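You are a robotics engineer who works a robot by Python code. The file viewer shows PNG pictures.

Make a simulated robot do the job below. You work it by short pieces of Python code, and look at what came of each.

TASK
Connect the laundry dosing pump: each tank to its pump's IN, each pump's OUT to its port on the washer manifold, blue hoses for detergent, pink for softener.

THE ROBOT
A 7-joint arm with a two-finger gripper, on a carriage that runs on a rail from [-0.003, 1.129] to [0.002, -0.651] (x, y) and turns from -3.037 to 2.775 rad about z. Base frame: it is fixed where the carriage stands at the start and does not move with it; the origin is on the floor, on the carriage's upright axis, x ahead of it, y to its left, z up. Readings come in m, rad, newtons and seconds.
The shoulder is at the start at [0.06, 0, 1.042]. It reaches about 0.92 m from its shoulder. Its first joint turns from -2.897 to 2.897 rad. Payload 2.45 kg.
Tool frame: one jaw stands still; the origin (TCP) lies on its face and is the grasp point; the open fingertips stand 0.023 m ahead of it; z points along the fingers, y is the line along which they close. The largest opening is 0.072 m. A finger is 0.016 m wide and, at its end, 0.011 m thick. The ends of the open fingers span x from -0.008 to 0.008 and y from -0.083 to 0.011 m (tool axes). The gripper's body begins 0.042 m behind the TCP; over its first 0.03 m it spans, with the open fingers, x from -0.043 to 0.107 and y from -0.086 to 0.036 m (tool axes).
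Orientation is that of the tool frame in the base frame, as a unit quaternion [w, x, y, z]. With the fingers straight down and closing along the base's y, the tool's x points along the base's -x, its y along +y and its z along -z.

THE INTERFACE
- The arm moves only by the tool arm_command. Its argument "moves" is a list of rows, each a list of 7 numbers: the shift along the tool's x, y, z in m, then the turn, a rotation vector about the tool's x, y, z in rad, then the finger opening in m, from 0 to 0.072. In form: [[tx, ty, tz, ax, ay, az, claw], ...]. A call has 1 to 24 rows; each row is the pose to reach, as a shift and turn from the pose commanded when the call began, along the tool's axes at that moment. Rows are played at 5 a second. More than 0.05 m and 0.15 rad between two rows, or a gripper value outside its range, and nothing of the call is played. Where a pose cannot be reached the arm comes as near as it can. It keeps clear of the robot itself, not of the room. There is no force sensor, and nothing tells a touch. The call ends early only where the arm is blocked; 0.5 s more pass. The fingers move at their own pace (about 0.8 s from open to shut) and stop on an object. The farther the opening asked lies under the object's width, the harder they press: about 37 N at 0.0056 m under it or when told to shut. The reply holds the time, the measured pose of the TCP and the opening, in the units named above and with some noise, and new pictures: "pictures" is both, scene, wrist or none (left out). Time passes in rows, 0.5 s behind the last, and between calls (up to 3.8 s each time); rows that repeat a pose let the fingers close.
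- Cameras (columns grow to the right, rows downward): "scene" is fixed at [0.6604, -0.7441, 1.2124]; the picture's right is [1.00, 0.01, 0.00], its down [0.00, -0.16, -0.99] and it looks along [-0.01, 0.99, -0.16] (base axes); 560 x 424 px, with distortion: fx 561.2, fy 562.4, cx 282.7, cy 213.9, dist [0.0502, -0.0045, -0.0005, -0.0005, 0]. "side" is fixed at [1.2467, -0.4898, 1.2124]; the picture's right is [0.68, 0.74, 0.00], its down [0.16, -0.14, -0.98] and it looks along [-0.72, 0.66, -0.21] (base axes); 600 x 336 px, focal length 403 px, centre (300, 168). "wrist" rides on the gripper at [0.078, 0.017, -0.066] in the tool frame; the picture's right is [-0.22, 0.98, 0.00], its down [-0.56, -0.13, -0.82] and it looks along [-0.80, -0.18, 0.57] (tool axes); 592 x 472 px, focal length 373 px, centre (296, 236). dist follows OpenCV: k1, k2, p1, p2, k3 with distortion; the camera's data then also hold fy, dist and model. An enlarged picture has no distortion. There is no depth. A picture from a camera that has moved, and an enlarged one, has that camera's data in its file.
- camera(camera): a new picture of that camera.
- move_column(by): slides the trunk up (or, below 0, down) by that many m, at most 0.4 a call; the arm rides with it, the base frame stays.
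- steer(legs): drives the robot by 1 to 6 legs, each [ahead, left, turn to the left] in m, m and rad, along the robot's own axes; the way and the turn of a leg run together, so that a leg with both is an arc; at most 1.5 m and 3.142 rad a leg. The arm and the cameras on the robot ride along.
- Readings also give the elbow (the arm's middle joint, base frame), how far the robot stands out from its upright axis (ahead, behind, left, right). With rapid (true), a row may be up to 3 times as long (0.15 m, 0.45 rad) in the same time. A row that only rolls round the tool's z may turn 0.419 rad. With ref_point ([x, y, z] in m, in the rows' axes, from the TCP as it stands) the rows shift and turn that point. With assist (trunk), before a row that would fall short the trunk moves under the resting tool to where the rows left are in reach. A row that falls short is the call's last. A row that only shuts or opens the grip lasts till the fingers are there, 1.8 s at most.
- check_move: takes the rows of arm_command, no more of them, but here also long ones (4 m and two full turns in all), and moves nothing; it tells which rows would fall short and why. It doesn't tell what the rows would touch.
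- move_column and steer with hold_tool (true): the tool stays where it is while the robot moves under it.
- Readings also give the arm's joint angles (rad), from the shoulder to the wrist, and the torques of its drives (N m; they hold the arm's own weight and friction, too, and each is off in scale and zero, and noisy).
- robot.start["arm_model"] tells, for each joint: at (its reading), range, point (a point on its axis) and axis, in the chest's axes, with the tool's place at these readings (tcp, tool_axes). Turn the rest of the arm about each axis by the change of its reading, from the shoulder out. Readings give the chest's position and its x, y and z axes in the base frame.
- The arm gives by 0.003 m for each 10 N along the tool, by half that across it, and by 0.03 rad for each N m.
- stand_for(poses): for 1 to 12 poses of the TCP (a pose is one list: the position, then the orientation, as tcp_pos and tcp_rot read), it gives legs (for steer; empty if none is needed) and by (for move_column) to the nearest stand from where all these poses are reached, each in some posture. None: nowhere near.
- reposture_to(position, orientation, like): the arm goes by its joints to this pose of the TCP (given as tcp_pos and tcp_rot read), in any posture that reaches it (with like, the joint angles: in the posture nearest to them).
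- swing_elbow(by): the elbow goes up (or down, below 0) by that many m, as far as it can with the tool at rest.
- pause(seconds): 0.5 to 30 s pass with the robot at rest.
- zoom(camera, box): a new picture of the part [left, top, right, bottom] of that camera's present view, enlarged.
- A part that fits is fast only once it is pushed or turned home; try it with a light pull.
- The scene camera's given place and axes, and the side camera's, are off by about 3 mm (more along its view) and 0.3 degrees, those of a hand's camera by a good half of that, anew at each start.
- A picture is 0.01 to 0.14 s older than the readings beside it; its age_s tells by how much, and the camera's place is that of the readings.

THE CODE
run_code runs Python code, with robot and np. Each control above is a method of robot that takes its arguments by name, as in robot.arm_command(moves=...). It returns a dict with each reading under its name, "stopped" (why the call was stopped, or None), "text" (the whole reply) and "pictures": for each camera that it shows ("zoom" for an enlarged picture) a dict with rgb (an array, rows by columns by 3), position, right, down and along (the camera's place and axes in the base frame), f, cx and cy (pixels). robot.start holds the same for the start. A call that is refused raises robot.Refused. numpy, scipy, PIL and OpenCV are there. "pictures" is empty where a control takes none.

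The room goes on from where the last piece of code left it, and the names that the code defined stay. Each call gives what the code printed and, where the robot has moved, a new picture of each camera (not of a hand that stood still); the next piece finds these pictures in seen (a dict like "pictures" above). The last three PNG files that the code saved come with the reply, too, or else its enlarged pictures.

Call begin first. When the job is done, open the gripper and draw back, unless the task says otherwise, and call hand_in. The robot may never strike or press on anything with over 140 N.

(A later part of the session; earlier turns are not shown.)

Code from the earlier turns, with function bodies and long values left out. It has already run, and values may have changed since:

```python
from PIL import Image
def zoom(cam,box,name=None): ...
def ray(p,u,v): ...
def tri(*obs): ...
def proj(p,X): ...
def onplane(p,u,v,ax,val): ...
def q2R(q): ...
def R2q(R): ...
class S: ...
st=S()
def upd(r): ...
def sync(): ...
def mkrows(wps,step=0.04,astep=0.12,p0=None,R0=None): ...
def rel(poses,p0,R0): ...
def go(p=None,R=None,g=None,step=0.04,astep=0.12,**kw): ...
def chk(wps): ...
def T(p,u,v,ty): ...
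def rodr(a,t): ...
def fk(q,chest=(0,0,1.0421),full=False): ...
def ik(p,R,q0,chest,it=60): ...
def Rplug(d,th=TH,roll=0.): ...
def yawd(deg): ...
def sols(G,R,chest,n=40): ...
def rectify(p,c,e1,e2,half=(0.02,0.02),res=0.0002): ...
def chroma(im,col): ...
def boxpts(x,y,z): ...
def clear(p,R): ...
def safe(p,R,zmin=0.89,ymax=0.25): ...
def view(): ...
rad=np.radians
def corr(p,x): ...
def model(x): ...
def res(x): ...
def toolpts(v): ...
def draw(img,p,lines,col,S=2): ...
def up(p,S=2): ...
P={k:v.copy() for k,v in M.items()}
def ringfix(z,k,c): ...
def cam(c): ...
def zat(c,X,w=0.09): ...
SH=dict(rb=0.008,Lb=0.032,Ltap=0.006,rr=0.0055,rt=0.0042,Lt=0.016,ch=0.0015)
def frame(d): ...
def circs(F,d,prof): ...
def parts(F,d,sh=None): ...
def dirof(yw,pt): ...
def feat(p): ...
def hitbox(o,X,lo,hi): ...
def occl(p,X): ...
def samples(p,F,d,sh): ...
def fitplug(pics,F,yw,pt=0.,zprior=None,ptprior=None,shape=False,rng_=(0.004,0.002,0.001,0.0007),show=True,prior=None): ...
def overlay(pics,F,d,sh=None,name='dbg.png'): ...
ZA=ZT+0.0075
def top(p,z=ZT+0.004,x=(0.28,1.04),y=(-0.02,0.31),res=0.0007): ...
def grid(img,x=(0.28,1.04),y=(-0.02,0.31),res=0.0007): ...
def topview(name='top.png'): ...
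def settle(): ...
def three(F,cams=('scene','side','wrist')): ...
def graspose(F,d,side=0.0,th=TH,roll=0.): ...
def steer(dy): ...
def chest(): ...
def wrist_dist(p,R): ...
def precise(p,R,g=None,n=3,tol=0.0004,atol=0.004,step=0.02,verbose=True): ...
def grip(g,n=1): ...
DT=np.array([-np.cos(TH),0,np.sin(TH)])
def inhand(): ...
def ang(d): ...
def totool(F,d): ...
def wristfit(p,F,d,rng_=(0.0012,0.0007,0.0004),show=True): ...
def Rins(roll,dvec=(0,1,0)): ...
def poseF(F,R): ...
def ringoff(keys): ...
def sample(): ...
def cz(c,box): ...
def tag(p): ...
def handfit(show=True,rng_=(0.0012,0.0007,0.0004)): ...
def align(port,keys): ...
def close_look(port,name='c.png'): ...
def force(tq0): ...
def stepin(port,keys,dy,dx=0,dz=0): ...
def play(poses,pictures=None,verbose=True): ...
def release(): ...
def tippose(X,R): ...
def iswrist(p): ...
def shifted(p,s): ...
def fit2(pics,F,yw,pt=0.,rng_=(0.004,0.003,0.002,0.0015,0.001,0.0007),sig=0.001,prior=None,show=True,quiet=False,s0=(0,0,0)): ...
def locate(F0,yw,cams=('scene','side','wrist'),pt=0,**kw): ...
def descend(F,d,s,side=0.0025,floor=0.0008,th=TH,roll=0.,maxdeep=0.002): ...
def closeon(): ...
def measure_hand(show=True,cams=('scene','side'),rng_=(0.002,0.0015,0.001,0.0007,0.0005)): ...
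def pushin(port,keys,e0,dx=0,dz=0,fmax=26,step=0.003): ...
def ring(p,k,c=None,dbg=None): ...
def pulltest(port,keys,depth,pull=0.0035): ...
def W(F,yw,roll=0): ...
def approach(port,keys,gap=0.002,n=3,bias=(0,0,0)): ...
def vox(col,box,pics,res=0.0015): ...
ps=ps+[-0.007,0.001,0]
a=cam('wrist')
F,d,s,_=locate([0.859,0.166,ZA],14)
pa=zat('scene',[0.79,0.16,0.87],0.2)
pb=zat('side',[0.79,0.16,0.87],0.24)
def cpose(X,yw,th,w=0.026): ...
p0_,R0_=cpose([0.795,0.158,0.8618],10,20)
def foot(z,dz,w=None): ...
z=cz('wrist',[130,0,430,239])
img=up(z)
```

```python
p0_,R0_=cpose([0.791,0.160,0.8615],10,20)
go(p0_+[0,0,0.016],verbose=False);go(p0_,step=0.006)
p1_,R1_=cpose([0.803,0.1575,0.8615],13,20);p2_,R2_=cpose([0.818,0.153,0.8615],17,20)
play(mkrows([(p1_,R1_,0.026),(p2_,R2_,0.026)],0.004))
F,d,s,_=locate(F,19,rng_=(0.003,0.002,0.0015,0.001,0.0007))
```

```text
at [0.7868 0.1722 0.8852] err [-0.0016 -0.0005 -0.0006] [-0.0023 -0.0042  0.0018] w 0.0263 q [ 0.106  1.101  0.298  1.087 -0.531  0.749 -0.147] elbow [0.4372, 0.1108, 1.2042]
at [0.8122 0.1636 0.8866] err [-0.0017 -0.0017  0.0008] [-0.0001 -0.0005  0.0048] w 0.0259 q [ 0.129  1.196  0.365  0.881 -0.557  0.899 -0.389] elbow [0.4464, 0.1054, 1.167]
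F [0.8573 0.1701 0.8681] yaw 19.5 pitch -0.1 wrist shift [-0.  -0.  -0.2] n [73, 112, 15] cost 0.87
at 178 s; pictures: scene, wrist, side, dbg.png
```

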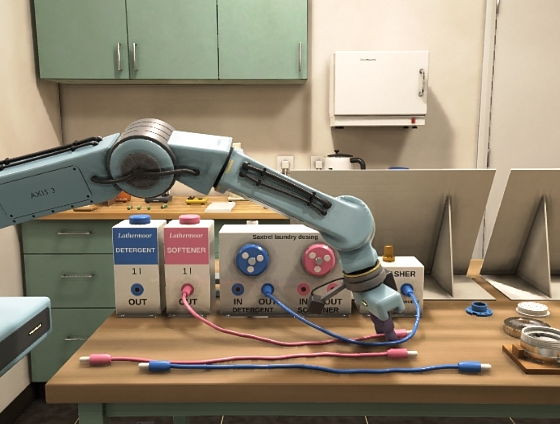

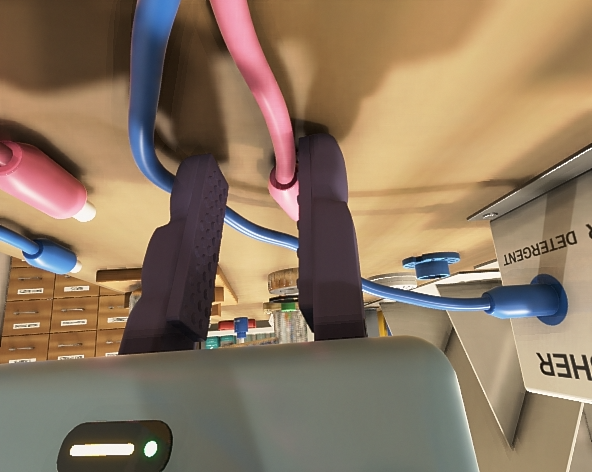

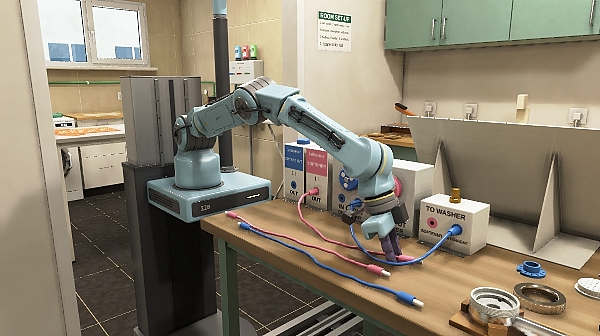

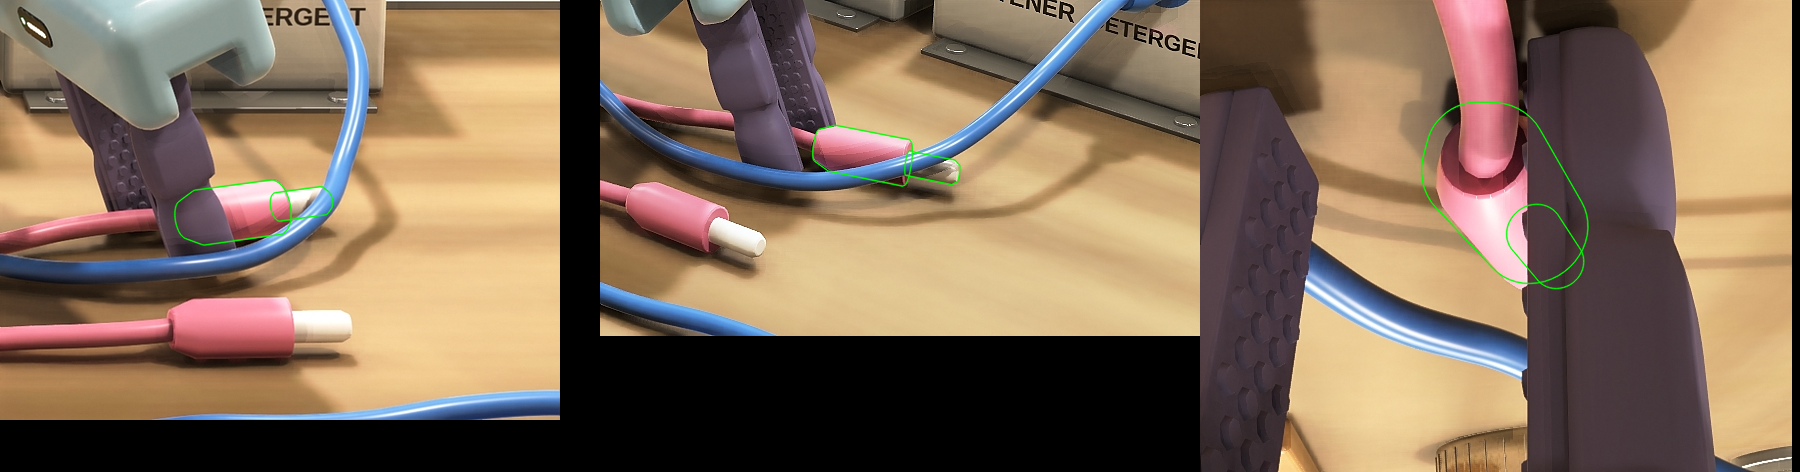

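```python
z=st.pics[-1];pt,Rt,_=z['tool'];o,dd=ray(z,287,157)
rear=F-SH['Lb']*d;Xr=o+dd*((rear-o)@d)/(dd@d);s=Xr-rear;print('wrist shift',s*1000,'rear in tool',Rt.T@(Xr-pt)*1000)
off=st.p-pt+s;off[2]=st.p[2]-pt[2]+s[2];print('off',off*1000)
d0=yawd(19.5);Fz=np.r_[F[:2],0.8612]
pa_,Ra_=cpose(Fz-0.040*d0,19.5,20);pb_,Rb_=cpose(Fz-0.021*d0,19.5,22)
play(mkrows([(pa_+off,Ra_,0.026),(pb_+off,Rb_,0.026)],0.004))
F,d,s,_=locate(F,19.5,rng_=(0.003,0.002,0.0015,0.001,0.0007))
```

```text
wrist shift [-0.583   1.6525  1.4459] rear in tool [-6.1162 -7.8823 21.6835]
off [-0.7286  1.4239 -0.5674]
at [0.8292 0.175  0.8855] err [-0.0021 -0.0014  0.0005] [-0.006  -0.0031 -0.0016] w 0.0265 q [ 0.108  1.244  0.382  0.778 -0.56   0.925 -0.45 ] elbow [0.456, 0.1133, 1.1473]
F [0.856  0.1742 0.8681] yaw 22.7 pitch -0.9 wrist shift [0.  0.6 0. ] n [36, 70, 26] cost 1.11
at 180 s; pictures: scene, wrist, side, dbg.png
```

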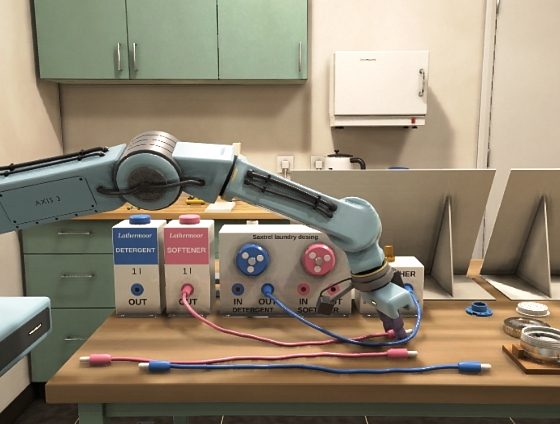

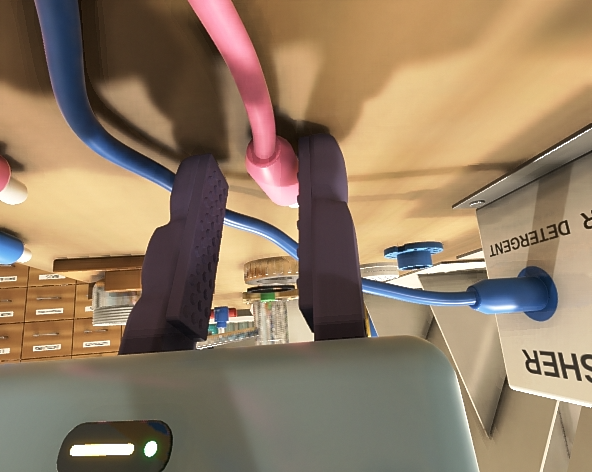

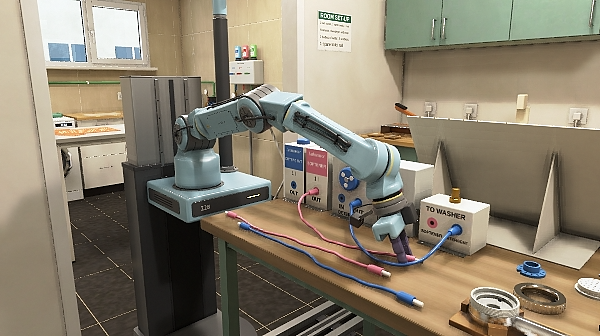

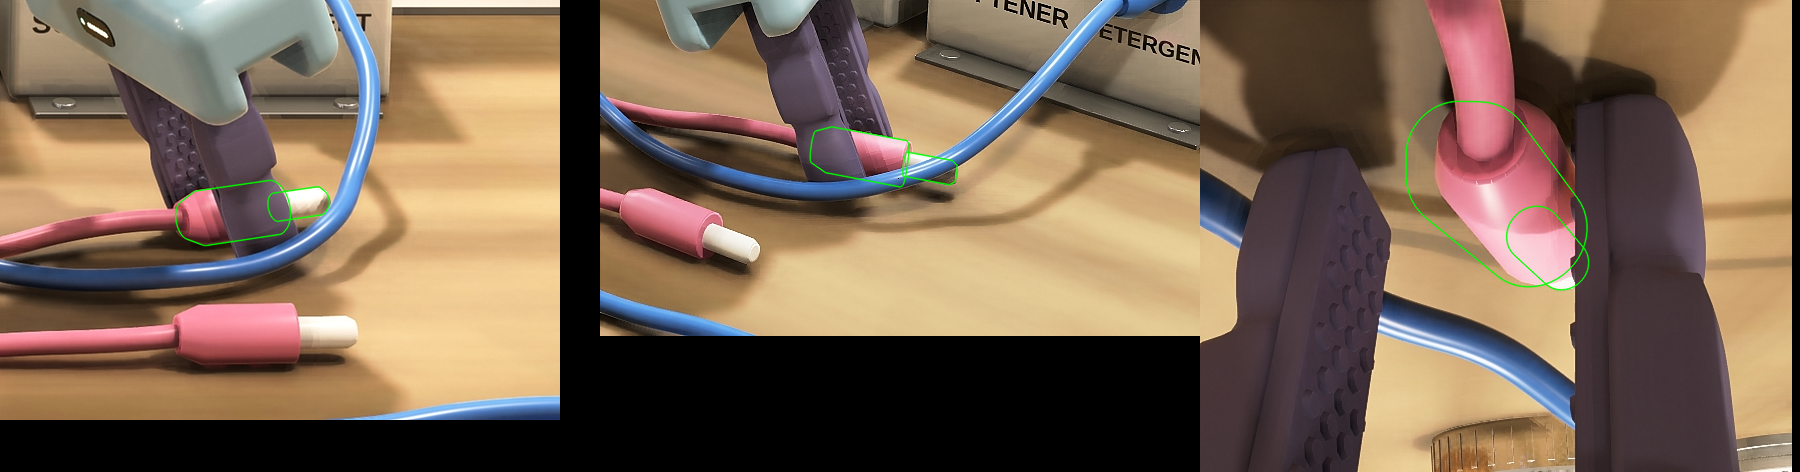

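```python
z=st.pics[-1];pt,Rt,_=z['tool'];o,dd=ray(z,283,137)
rear=F-SH['Lb']*d;Xr=o+dd*((rear-o)@d)/(dd@d);print('rear',Xr,'in tool',Rt.T@(Xr-pt)*1000,'corner z',(pt+Rt@[0.008,0,0.023])[2])
cc=st.p+st.R@np.array([0.008,-0.013,0.023]);print(cc)
pc_,Rc_=cpose(cc+0.001*d0+[0,0,0.0002],20,35)
print(clear(pc_,Rc_))
n=8;rows=[]
for i in range(1,n+1):
    rows.append((*cpose(cc+(0.001*d0+[0,0,0.0002])*i/n,19.5+0.5*i/n,22+13*i/n),0.026))
play(rows)
F,d,s,_=locate(F-[0,0.001,0],20,rng_=(0.002,0.0015,0.001,0.0007))
```

```text
rear [0.8271 0.1667 0.8683] in tool [13.2153 -8.8905 14.1282] corner z 0.8619569120378466
[0.8368 0.1645 0.8606]
{'cam': (0.8777, 0.174), 'black': (0.9491, 0.1979), 'blue': (0.906, 0.2009), 'fing': (0.8608, 0.1919), 'wrist': (0.9486, 0.2081)}
at [0.8266 0.1755 0.8853] err [-0.0004  0.0007  0.001 ] [0.0012 0.0003 0.0013] w 0.026 q [ 0.202  1.166  0.447  1.068 -0.48   0.459 -0.305] elbow [0.4433, 0.0799, 1.1762]
F [0.8565 0.1743 0.8681] yaw 17.9 pitch 1.1 wrist shift [-0.1  0.3  2. ] n [45, 70, 23] cost 1.01
at 182 s; pictures: scene, wrist, side, dbg.png
```

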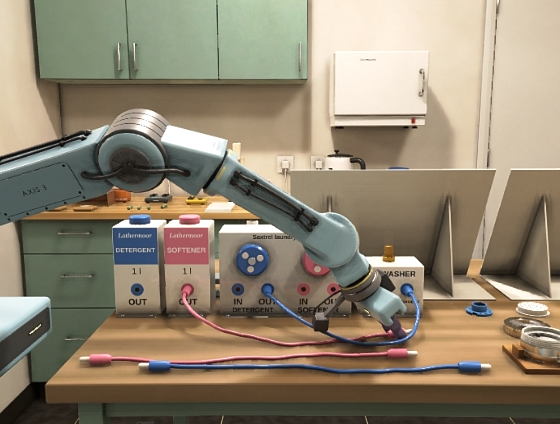

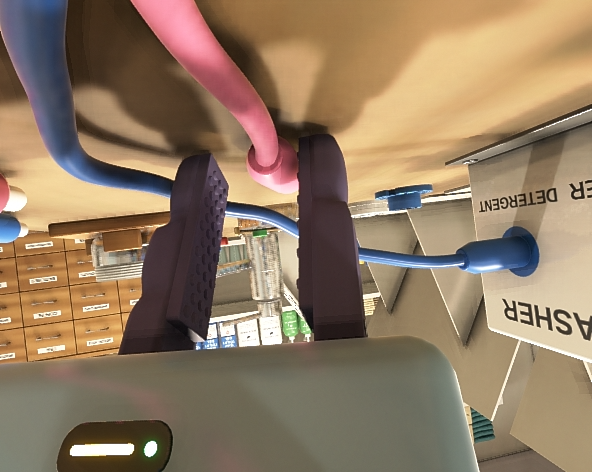

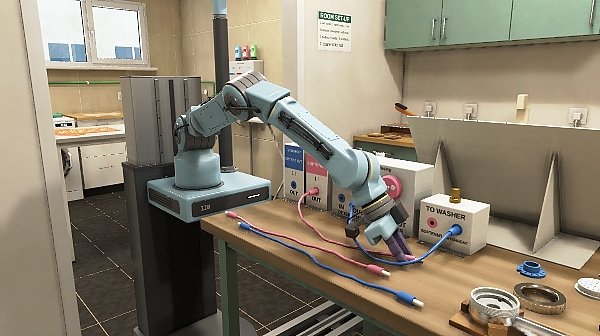

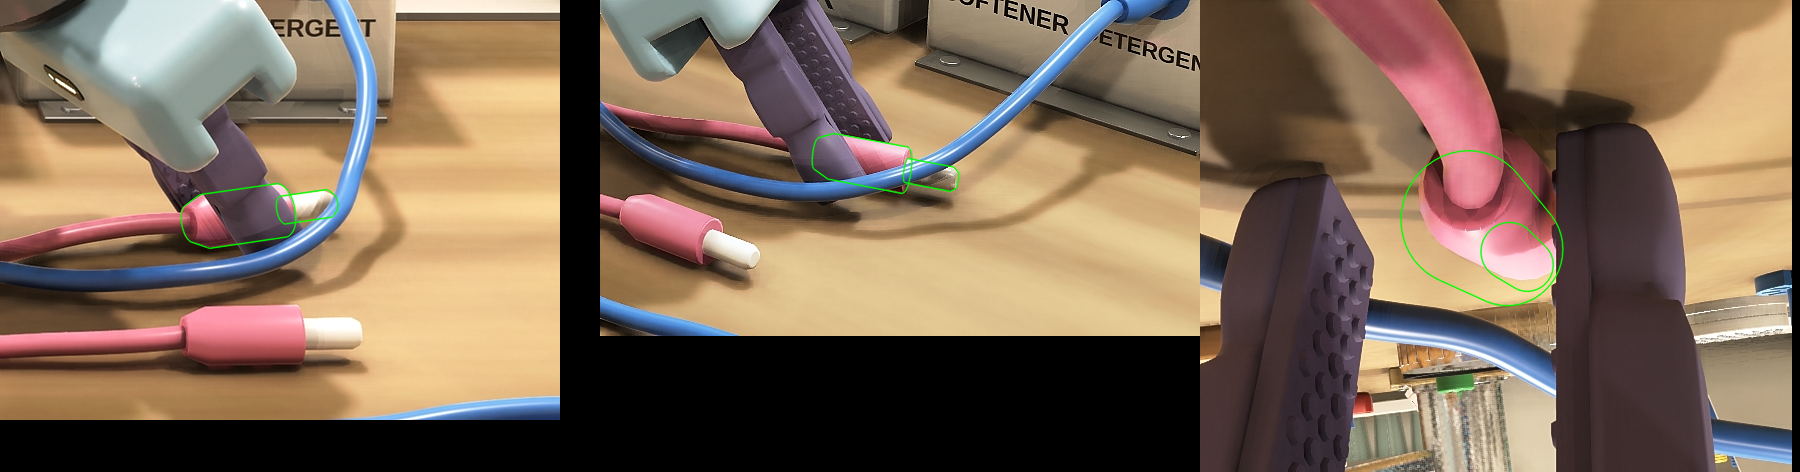

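```python
closeon()
H=dict(F=np.array([-0.0125,-0.0074,0.0290]),d=DT.copy())
play(mkrows([(st.p+[-0.004,0.003,0.003],st.R,0),(st.p+[-0.035,0.012,0.008],st.R,0),(st.p+[-0.05,0.02,0.04],st.R,0)],0.008))
Ft,dt=measure_hand(rng_=(0.003,0.002,0.0015,0.001,0.0007,0.0005))
```

```text
width 0.0195 tcp [0.8261 0.1725 0.8857]
width 0.0134 tcp [0.8261 0.1725 0.8857]
at [0.7768 0.1929 0.9239] err [-0.0007 -0.0005 -0.0004] [0.0012 0.0003 0.0013] w 0.0134 q [ 0.194  0.981  0.401  1.349 -0.438  0.332 -0.182] elbow [0.4115, 0.0887, 1.246]
F [0.8075 0.1952 0.9068] yaw 19.7 pitch -0.2 wrist shift [ 0.   0.5 -0.7] n [63, 77, 19] cost 0.40
  tool F [-13.4687  -7.9125  31.1947] tip [-26.5671  -7.992   40.3829] tilt 35.0 lat -0.3
at 187 s; pictures: scene, wrist, side, dbg.png
```

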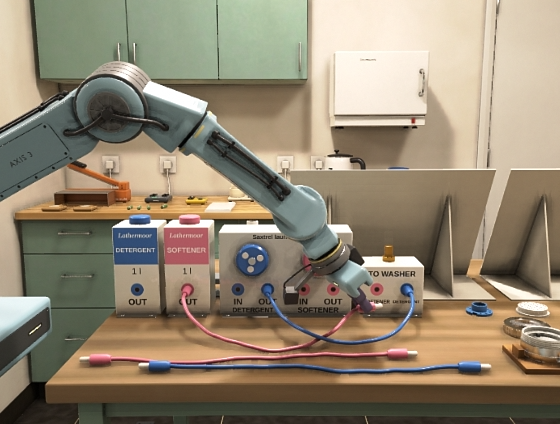

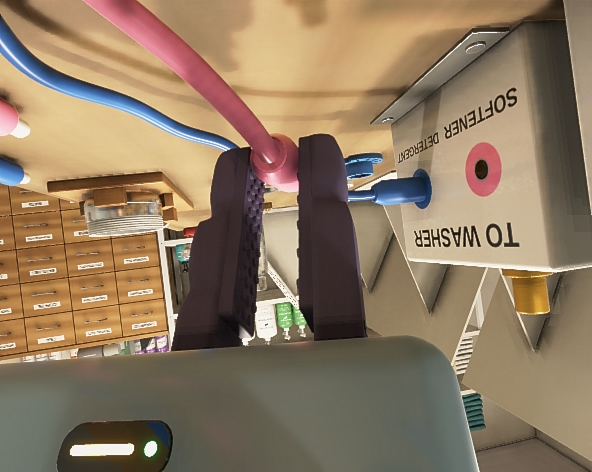

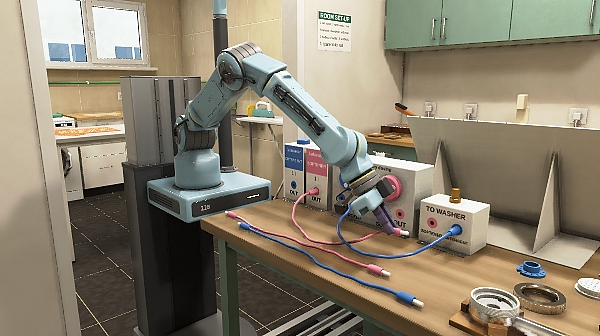

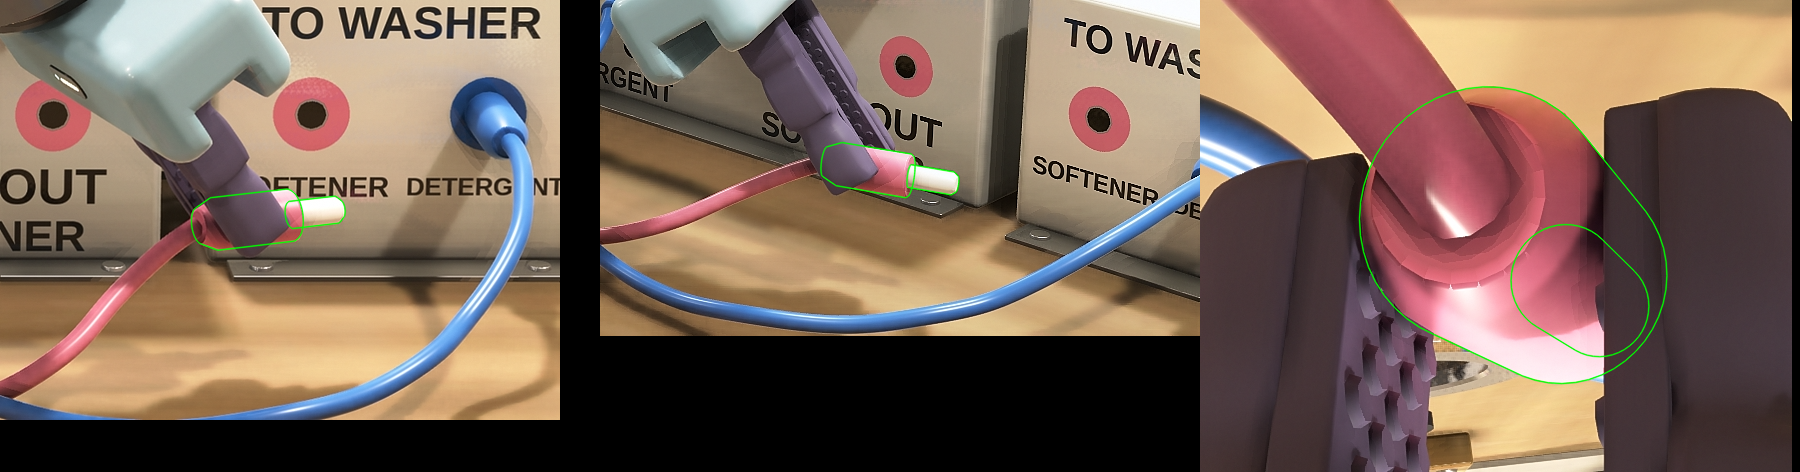

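```python
H['F'],H['d']=Ft,dt
wp=[W([0.77,0.205,0.92],45),W([0.72,0.22,0.92],75),W(P['Sin']+[0,-0.052,0.003],90),W(P['Sin']+[0,-0.032,0],90)]
for p_,R_,_ in wp: print(clear(p_,R_))
chk(wp+[W(P['Sin']+[0,0.012,0],90)])
play(mkrows(wp,0.015,0.08))
Ft2,_=handfit()
e=align('Sin',['Sout','Dout'])
```

```text
{'cam': (0.9311, 0.1441), 'black': (1.0026, 0.2107), 'blue': (0.9596, 0.207), 'fing': (0.9144, 0.2119), 'wrist': (1.002, 0.2033)}
{'cam': (0.9311, 0.1057), 'black': (1.0026, 0.2066), 'blue': (0.9596, 0.196), 'fing': (0.9144, 0.216), 'wrist': (1.002, 0.1803)}
{'cam': (0.9242, 0.1033), 'black': (0.9957, 0.2114), 'blue': (0.9527, 0.1983), 'fing': (0.9075, 0.2241), 'wrist': (0.9951, 0.178)}
{'cam': (0.9212, 0.1233), 'black': (0.9927, 0.2314), 'blue': (0.9497, 0.2183), 'fing': (0.9045, 0.2441), 'wrist': (0.9921, 0.198)}
every row is in reach
at [0.6811 0.2228 0.9275] err [-0.0012 -0.0016 -0.0004] [-0.0013  0.0009  0.0018] w 0.0134 q [ 0.539  1.206  1.054  1.333 -0.721  1.089 -1.587] elbow [0.4069, -0.0277, 1.1756]
F [0.6888 0.2506 0.9093] yaw 89.8 pitch -0.2 n [16] cost 0.36 {}
  in-hand F [-13.4517  -7.8519  31.2086] change [0.0169 0.0606 0.0139]
Sout tip-port mm [  0.32 -18.61   0.15] dir [ 0.0031  1.     -0.0039] r 12.01 rms 0.31
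Dout tip-port mm [ -0.4  -18.14   0.07] dir [ 0.0031  1.     -0.0039] r 12.05 rms 0.26
at 191 s; pictures: scene, wrist, side, dbg.png
```

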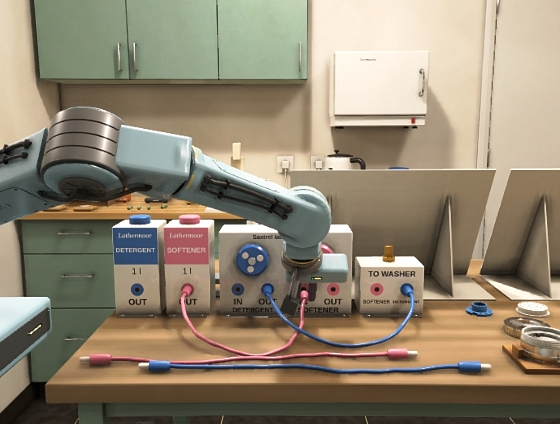

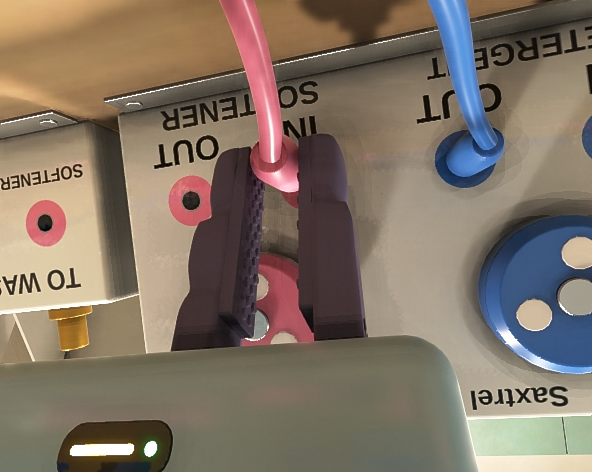

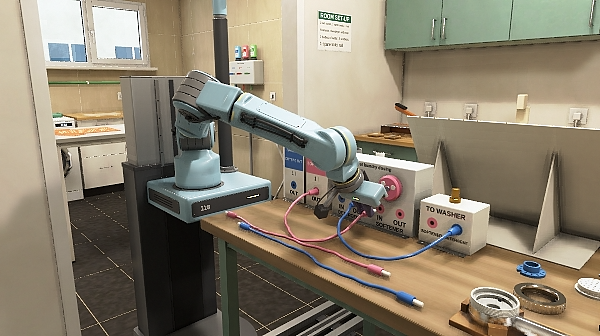

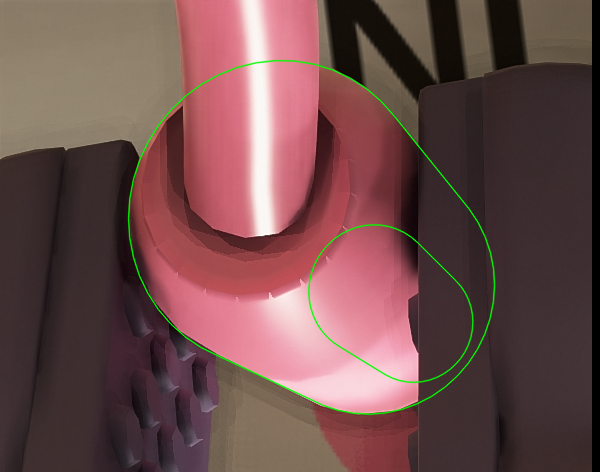

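```python
e=approach('Sin',['Sout','Dout'],bias=(0,0,-0.0001));close_look('Sin')
tq0=np.array(st.r['joint torques']);print(st.pm-st.p)
```

```text
Sout tip-port mm [  0.33 -18.6    0.14] dir [ 0.0031  1.     -0.0039] r 12.01 rms 0.3
Dout tip-port mm [ -0.4  -18.14   0.07] dir [ 0.0031  1.     -0.0039] r 12.05 rms 0.26
Sout tip-port mm [ 0.14 -3.56  0.5 ] dir [ 0.0032  1.     -0.0053] r 11.9 rms 0.24
Dout tip-port mm [-0.54 -3.23  0.58] dir [ 0.0032  1.     -0.0053] r 11.94 rms 0.27
Sout tip-port mm [ 0.07 -2.16  0.33] dir [ 0.0035  1.     -0.0026] r 11.88 rms 0.24
Dout tip-port mm [-0.7  -1.96  0.35] dir [ 0.0035  1.     -0.0026] r 11.91 rms 0.22
Sout tip-port mm [ 0.21 -1.03 -0.81] dir [ 0.0049  1.     -0.0027] r 12.0 rms 0.19
Dout tip-port mm [-0.51 -1.01 -0.81] dir [ 0.0049  1.     -0.0027] r 12.01 rms 0.27
approach result [-0.1507 -1.0212 -0.8082]
[-0.0018 -0.0007  0.0005]
at 193 s; pictures: scene, wrist, side, c.png
```

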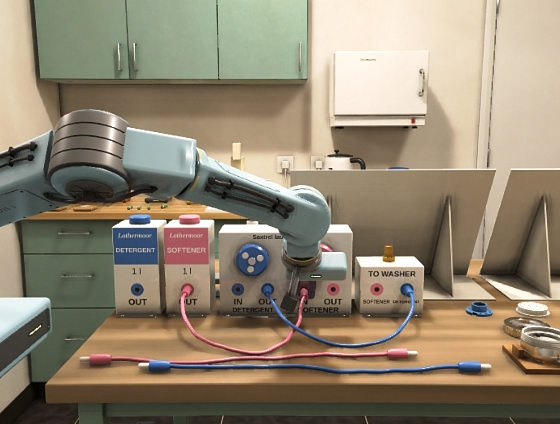

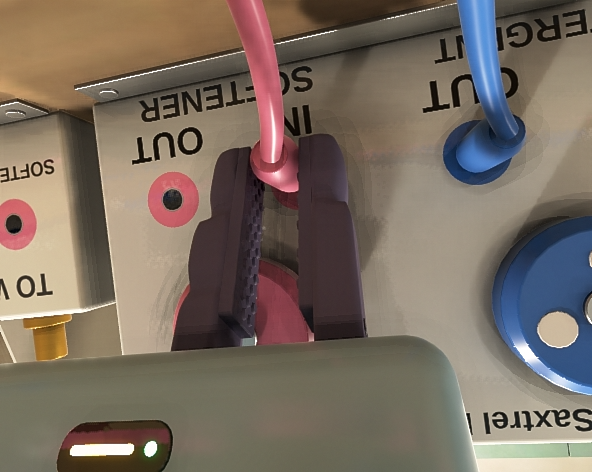

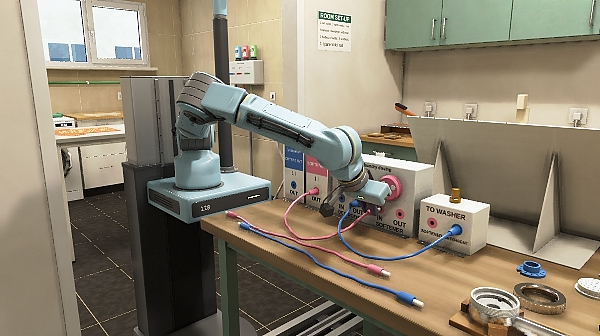

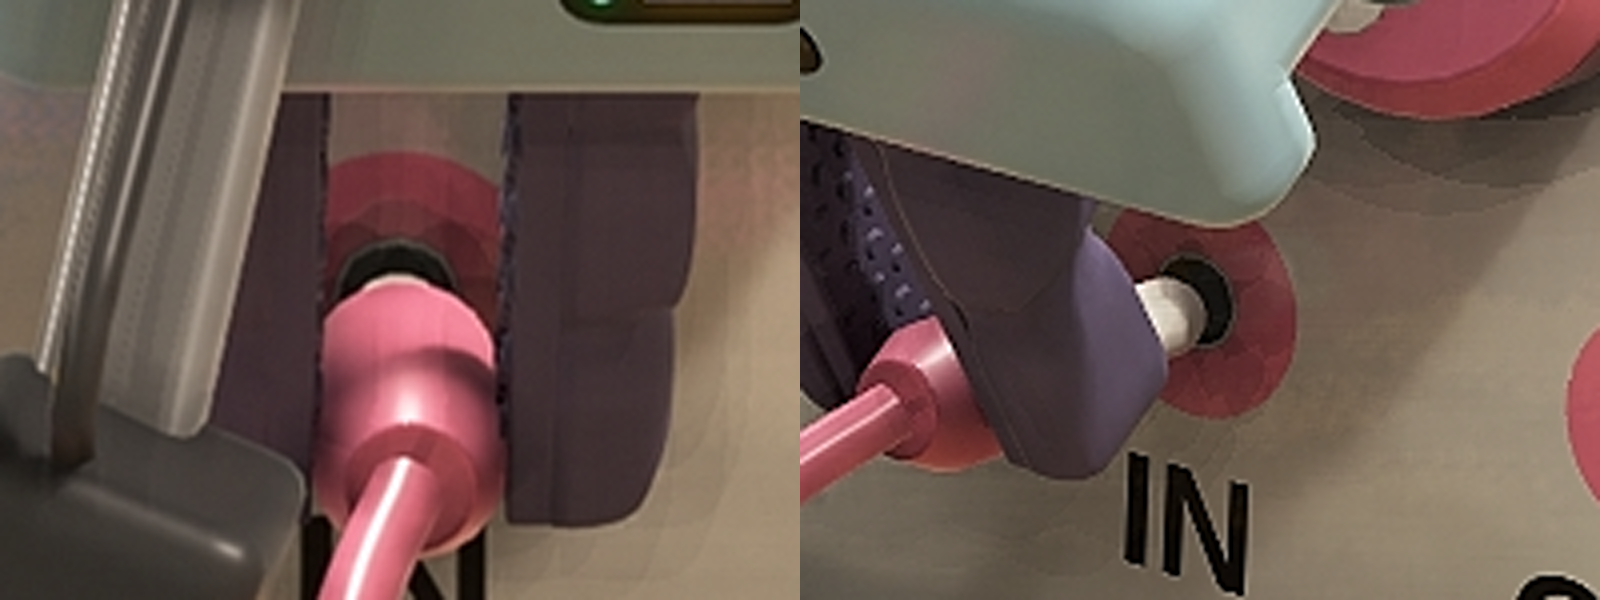

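```python
go(st.p+[0,0,0.0005],verbose=False);e=align('Sin',['Sout','Dout'])
tq0=np.array(st.r['joint torques'])
e=pushin('Sin',['Sout','Dout'],e)
close_look('Sin')
```

```text
Sout tip-port mm [ 0.12 -1.88 -0.14] dir [ 0.003   1.     -0.0039] r 11.84 rms 0.26
Dout tip-port mm [-0.63 -1.27 -0.18] dir [ 0.003   1.     -0.0039] r 11.9 rms 0.21
dy 0.003 read-cmd [-1.4 -0.9  1.1] F [-0.2  0.7 -1.3] dtq [ 0.06  0.3  -0.39  0.78  0.07 -0.12  0.  ] w 0.0134
Sout tip-port mm [0.25 0.71 0.33] dir [ 0.0053  1.     -0.0038] r 11.91 rms 0.22
Dout tip-port mm [-0.45  0.75  0.48] dir [ 0.0053  1.     -0.0038] r 11.92 rms 0.27
dy 0.003 read-cmd [-2.  -1.6  1.2] F [-0.1  0.3 -1.8] dtq [ 0.1   0.2  -0.84  0.66 -0.04 -0.08  0.07] w 0.0134
Sout tip-port mm [0.32 3.87 0.08] dir [ 0.0037  1.     -0.0042] r 11.99 rms 0.22
Dout tip-port mm [-0.47  3.99  0.24] dir [ 0.0037  1.     -0.0042] r 12.01 rms 0.24
dy 0.003 read-cmd [-1.1 -1.8  1.1] F [ 1.5  2.6 -0.6] dtq [-1.84 -0.64  0.01 -0.06  0.27 -0.21  0.08] w 0.0134
Sout tip-port mm [ 0.15  5.38 -0.03] dir [ 0.0029  1.     -0.0053] r 11.91 rms 0.28
Dout tip-port mm [-0.6   5.89 -0.09] dir [ 0.0029  1.     -0.0053] r 11.97 rms 0.29
dy 0.003 read-cmd [-0.9 -3.2  0.3] F [ 0.9  4.  -1. ] dtq [-2.17  0.5   0.68  0.79  0.5  -0.25 -0.02] w 0.0134
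Sout tip-port mm [ 0.23  8.6  -0.09] dir [ 0.0047  1.     -0.0061] r 11.85 rms 0.24
Dout tip-port mm [-0.54  8.73 -0.04] dir [ 0.0047  1.     -0.0061] r 11.87 rms 0.28
dy 0.003 read-cmd [-0.5 -2.9  0.8] F [1.3 5.2 0.8] dtq [-3.22 -1.23  1.81  0.53  0.67 -0.3   0.08] w 0.0134
Sout tip-port mm [ 0.17 10.91 -0.16] dir [ 0.0035  0.9999 -0.0099] r 11.84 rms 0.25
Dout tip-port mm [-0.53 11.15  0.02] dir [ 0.0035  0.9999 -0.0099] r 11.87 rms 0.29
dy 0.003 read-cmd [-1.5 -5.2 -0. ] F [1.6 8.2 1.3] dtq [-5.04 -0.97  2.7   0.85  1.18 -0.39 -0.05] w 0.0134
Sout tip-port mm [ 0.16 12.08 -0.01] dir [ 0.0048  0.9999 -0.0121] r 11.92 rms 0.27
Dout tip-port mm [-0.51 12.41 -0.12] dir [ 0.0048  0.9999 -0.0121] r 11.96 rms 0.26
dy 0.003 read-cmd [-0.9 -8.5  0.4] F [ 3.2 11.1 -0.1] dtq [-6.57  0.63  3.16  0.9   1.39 -0.63  0.07] w 0.0134
Sout tip-port mm [ 0.31 13.06 -0.16] dir [ 0.0071  0.9999 -0.0143] r 11.9 rms 0.21
Dout tip-port mm [-0.47 12.99 -0.04] dir [ 0.0071  0.9999 -0.0143] r 11.9 rms 0.28
dy 0.003 read-cmd [-1.5 -5.8  0.4] F [ 5.1 10.3  0.8] dtq [-5.89 -0.51  3.17 -0.2   1.26 -0.96  0.13] w 0.0134
Sout tip-port mm [ 0.25 17.04 -0.14] dir [ 0.002   0.9999 -0.0138] r 11.92 rms 0.27
Dout tip-port mm [-0.47 17.41 -0.07] dir [ 0.002   0.9999 -0.0138] r 11.97 rms 0.28
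dy 0.003 read-cmd [-1.5 -8.7  0.5] F [ 6.9 16.8  0.3] dtq [-9.54 -0.67  5.34  0.73  1.87 -1.42  0.11] w 0.0134
Sout tip-port mm [ 0.49 17.46 -0.1 ] dir [ 0.005   0.9999 -0.0153] r 11.89 rms 0.18
Dout tip-port mm [-0.36 17.52 -0.22] dir [ 0.005   0.9999 -0.0153] r 11.91 rms 0.26
SEATED
[[ 0.7286  0.6675  0.6972]
 [ 3.9336  0.2917  0.4922]
 [ 5.6305  2.6385  1.7953]
 [ 8.6648  4.0286  1.761 ]
 [11.0314  5.2475  2.3945]
 [12.2459  8.2476  4.18  ]
 [13.0224 11.0789  6.4034]
 [17.2244 10.2717  5.2014]
 [17.4948 16.7852  7.931 ]]
at 197 s; pictures: scene, wrist, side, c.png
```

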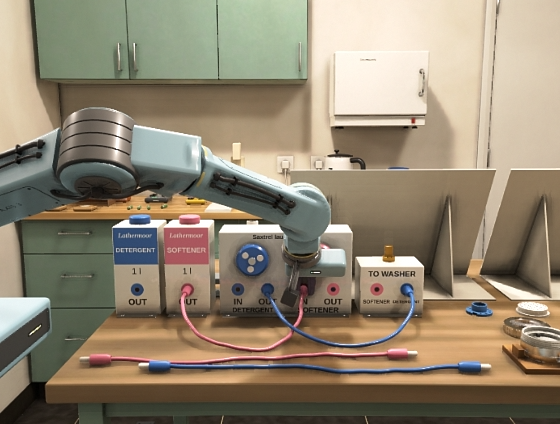

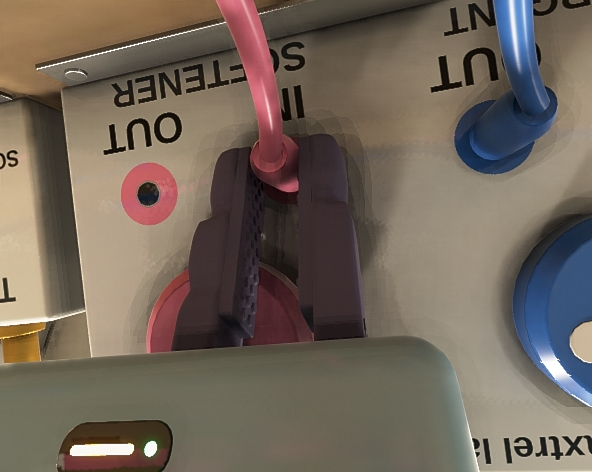

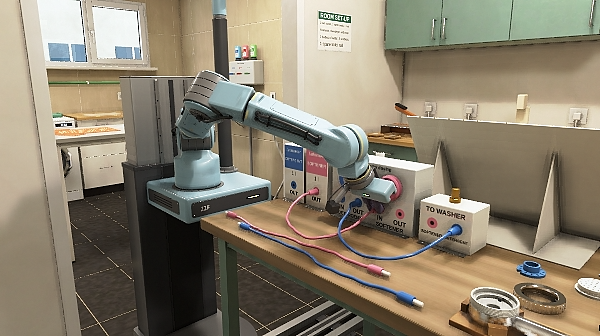

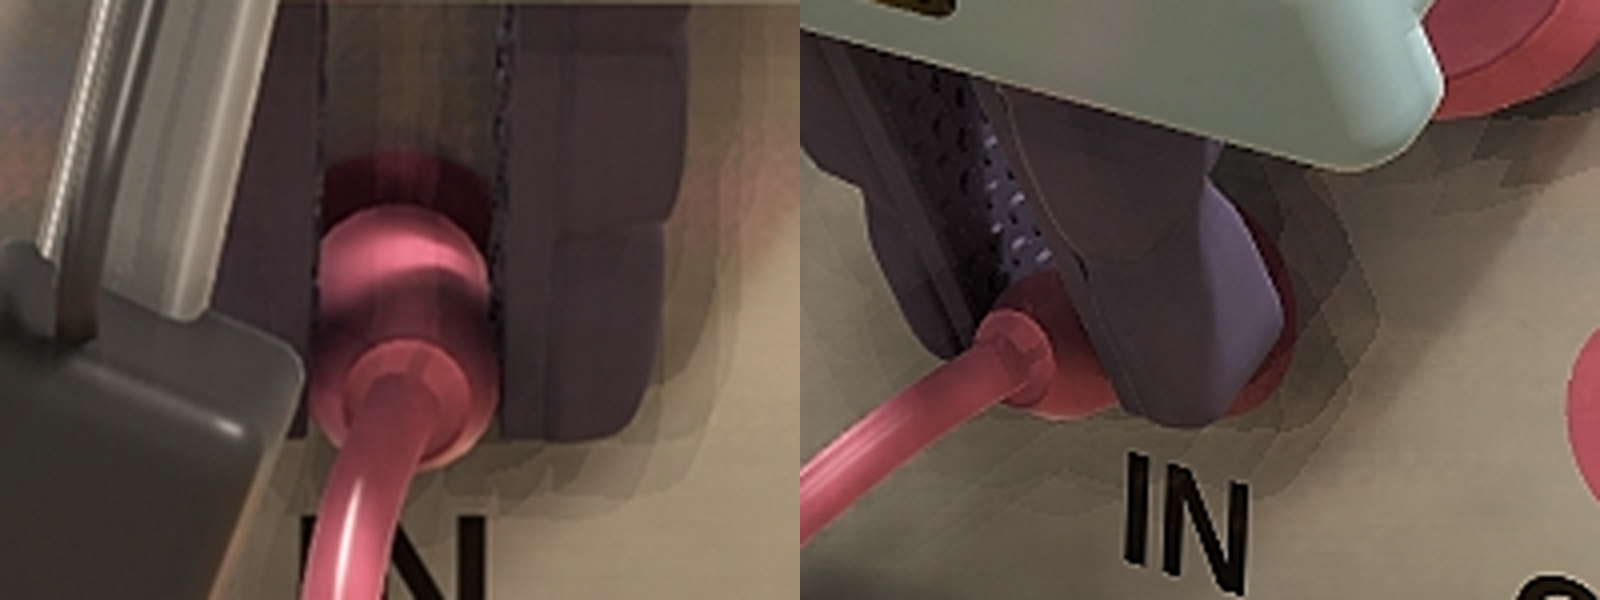

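```python
ok=pulltest('Sin',['Sout','Dout'],st.depth-0.0007,0.003)
if ok:
    release()
    go([0.68,0.10,1.08],Rplug(yawd(40),rad(12),0))
    close_look('Sin');topview()
```

```text
dy -0.008631019593587808 read-cmd [-1.5 -0.1  0.2] F [-0.6  1.6  1.3] dtq [-0.15 -0.86  0.97  0.94  0.53 -0.21  0.04] w 0.0136
Sout tip-port mm [ 0.32 17.19 -0.09] dir [ 0.0032  1.     -0.0079] r 11.91 rms 0.25
Dout tip-port mm [-0.34 17.43  0.01] dir [ 0.0032  1.     -0.0079] r 11.94 rms 0.24
dy -0.003 read-cmd [-1.5  2.8 -0. ] F [-1.5 -6.5  2.9] dtq [ 4.08 -0.64 -1.2  -1.28 -0.28  0.26 -0.02] w 0.0136
Sout tip-port mm [ 0.31 17.17  0.01] dir [-0.0005  1.     -0.0034] r 11.94 rms 0.28
Dout tip-port mm [-0.46 17.58 -0.09] dir [-0.0005  1.     -0.0034] r 11.99 rms 0.32
dy 0.0035 read-cmd [-1.5 -0.7  0.1] F [1.2 0.7 0.3] dtq [-0.4  -1.45 -0.14 -0.32  0.11 -0.24  0.08] w 0.0136
Sout tip-port mm [ 0.36 17.3  -0.07] dir [ 0.003   1.     -0.0051] r 11.93 rms 0.26
Dout tip-port mm [-0.37 17.4  -0.02] dir [ 0.003   1.     -0.0051] r 11.95 rms 0.27
PULL moved mm 0.06595186726301994
width 0.0273 tcp [0.6813 0.2583 0.9285]
at [0.6771 0.2104 1.0131] err [-0.0026 -0.001   0.0011] [-0.004   0.0028  0.0053] w 0.0276 q [ 0.569  1.086  1.107  1.299 -0.703  1.25  -1.621] elbow [0.388, -0.0281, 1.2239]
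at [0.6795 0.0988 1.082 ] err [-0.0005 -0.0012  0.002 ] [ 0.0031 -0.0004 -0.0023] w 0.0276 q [ 0.513  0.766  0.75   1.302 -0.764  1.272 -0.845] elbow [0.3353, 0.0156, 1.3218]
at 204 s; pictures: scene, wrist, side, c.png, top.png
```

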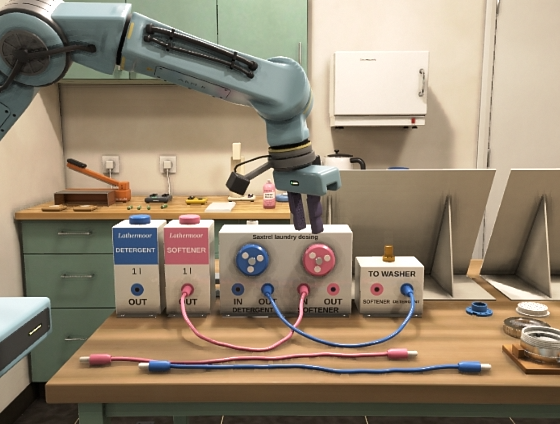

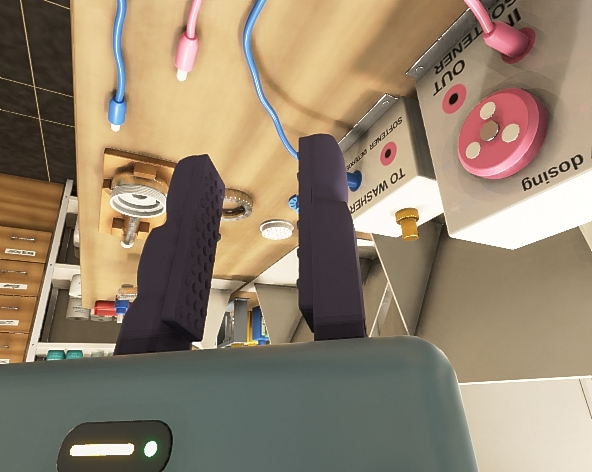

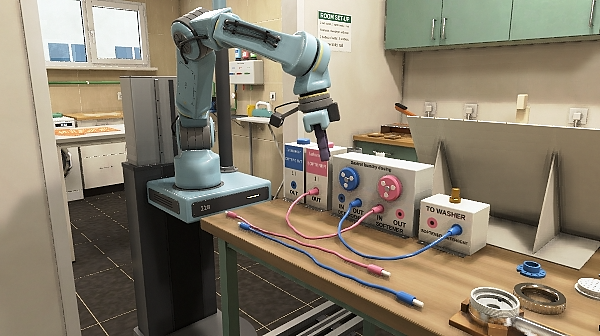

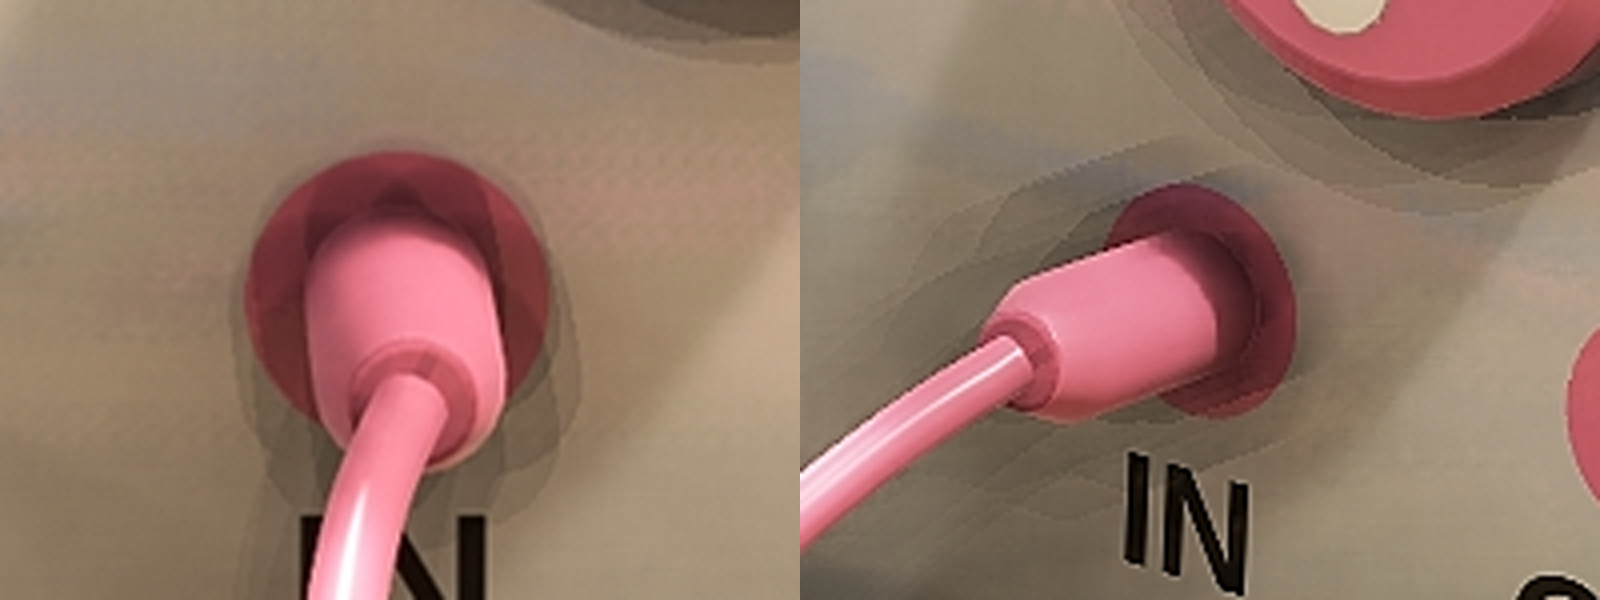

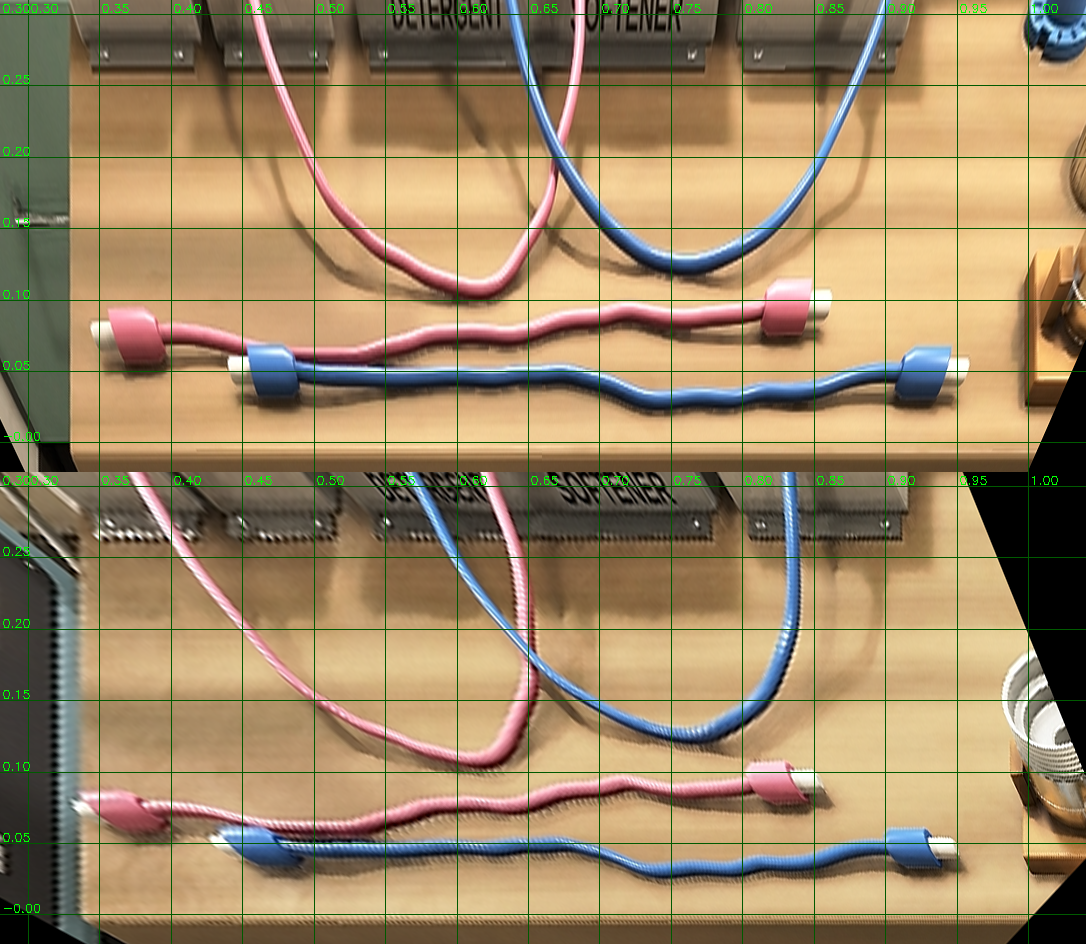

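```python
F,d,s,_=locate([0.843,0.089,ZA],3,('scene','side'))
d0=yawd(np.degrees(ang(d)[0]))
pg,Rg=graspose(F,d0,0.003);print(pg,clear(pg,Rg),wrist_dist(pg,Rg))
H=dict(F=np.array([-0.0115,-0.0074,0.0282]),d=DT.copy())
wpS=lambda:[W([0.845,0.11,0.935],10,0),W([0.85,0.16,0.94],50,14),W(P['wS']+[0.005,-0.065,0.015],85,28),W(P['wS']+[0,-0.032,0],90,28)]
for p_,R_,_ in wpS(): print(clear(p_,R_),wrist_dist(p_,R_))
chk([(pg+[0,0,0.06],Rg,0.028),(pg,Rg,0.028)]+wpS()+[W(P['wS']+[0,0.012,0],90,28)])
go(pg+[0,0,0.07],Rg,0.028);go(pg+[0,0,0.03],step=0.015)
F,d,s,_=locate(F,np.degrees(ang(d)[0]))
```

```text
F [0.8427 0.0865 0.8679] yaw 2.1 pitch 0.5 wrist shift [0. 0. 0.] n [113, 109] cost 0.44
[0.8165 0.096  0.8848] {'cam': (0.8783, 0.1283), 'black': (0.9496, 0.1183), 'blue': (0.9066, 0.1258), 'fing': (0.8614, 0.1077), 'wrist': (0.9491, 0.14)} 0.6532905196540387
{'cam': (0.9449, 0.1307), 'black': (1.0163, 0.1357), 'blue': (0.9733, 0.1413), 'fing': (0.9281, 0.1271), 'wrist': (1.0158, 0.1526)} 0.658285712469826
{'cam': (0.9391, 0.0952), 'black': (1.0118, 0.1768), 'blue': (0.9681, 0.1689), 'fing': (0.9288, 0.1673), 'wrist': (1.0057, 0.1736)} 0.6729033633183275
{'cam': (0.9135, 0.0987), 'black': (0.9831, 0.2074), 'blue': (0.9413, 0.1941), 'fing': (0.9103, 0.2159), 'wrist': (0.9718, 0.178)} 0.6771911750204729
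{'cam': (0.8985, 0.1265), 'black': (0.9681, 0.2347), 'blue': (0.9263, 0.2215), 'fing': (0.8953, 0.2473), 'wrist': (0.9568, 0.2013)} 0.6818165689451082
every row is in reach
at [0.8166 0.094  0.9561] err [ 0.0001 -0.002   0.0013] [ 0.0058 -0.0028  0.0051] w 0.0276 q [ 0.291  1.025  0.45   1.141 -0.74   0.536  0.126] elbow [0.4136, 0.0509, 1.2294]
at [0.8168 0.096  0.9157] err [ 0.0003 -0.      0.0009] [ 0.0046 -0.0009  0.0089] w 0.0276 q [ 0.272  1.072  0.407  1.164 -0.74   0.447  0.183] elbow [0.4262, 0.055, 1.212]
F [0.8427 0.0866 0.8677] yaw 2.2 pitch 0.4 wrist shift [ 0.6  0.6 -1.7] n [113, 109, 81] cost 0.45
at 207 s; pictures: scene, wrist, side, dbg.png
```

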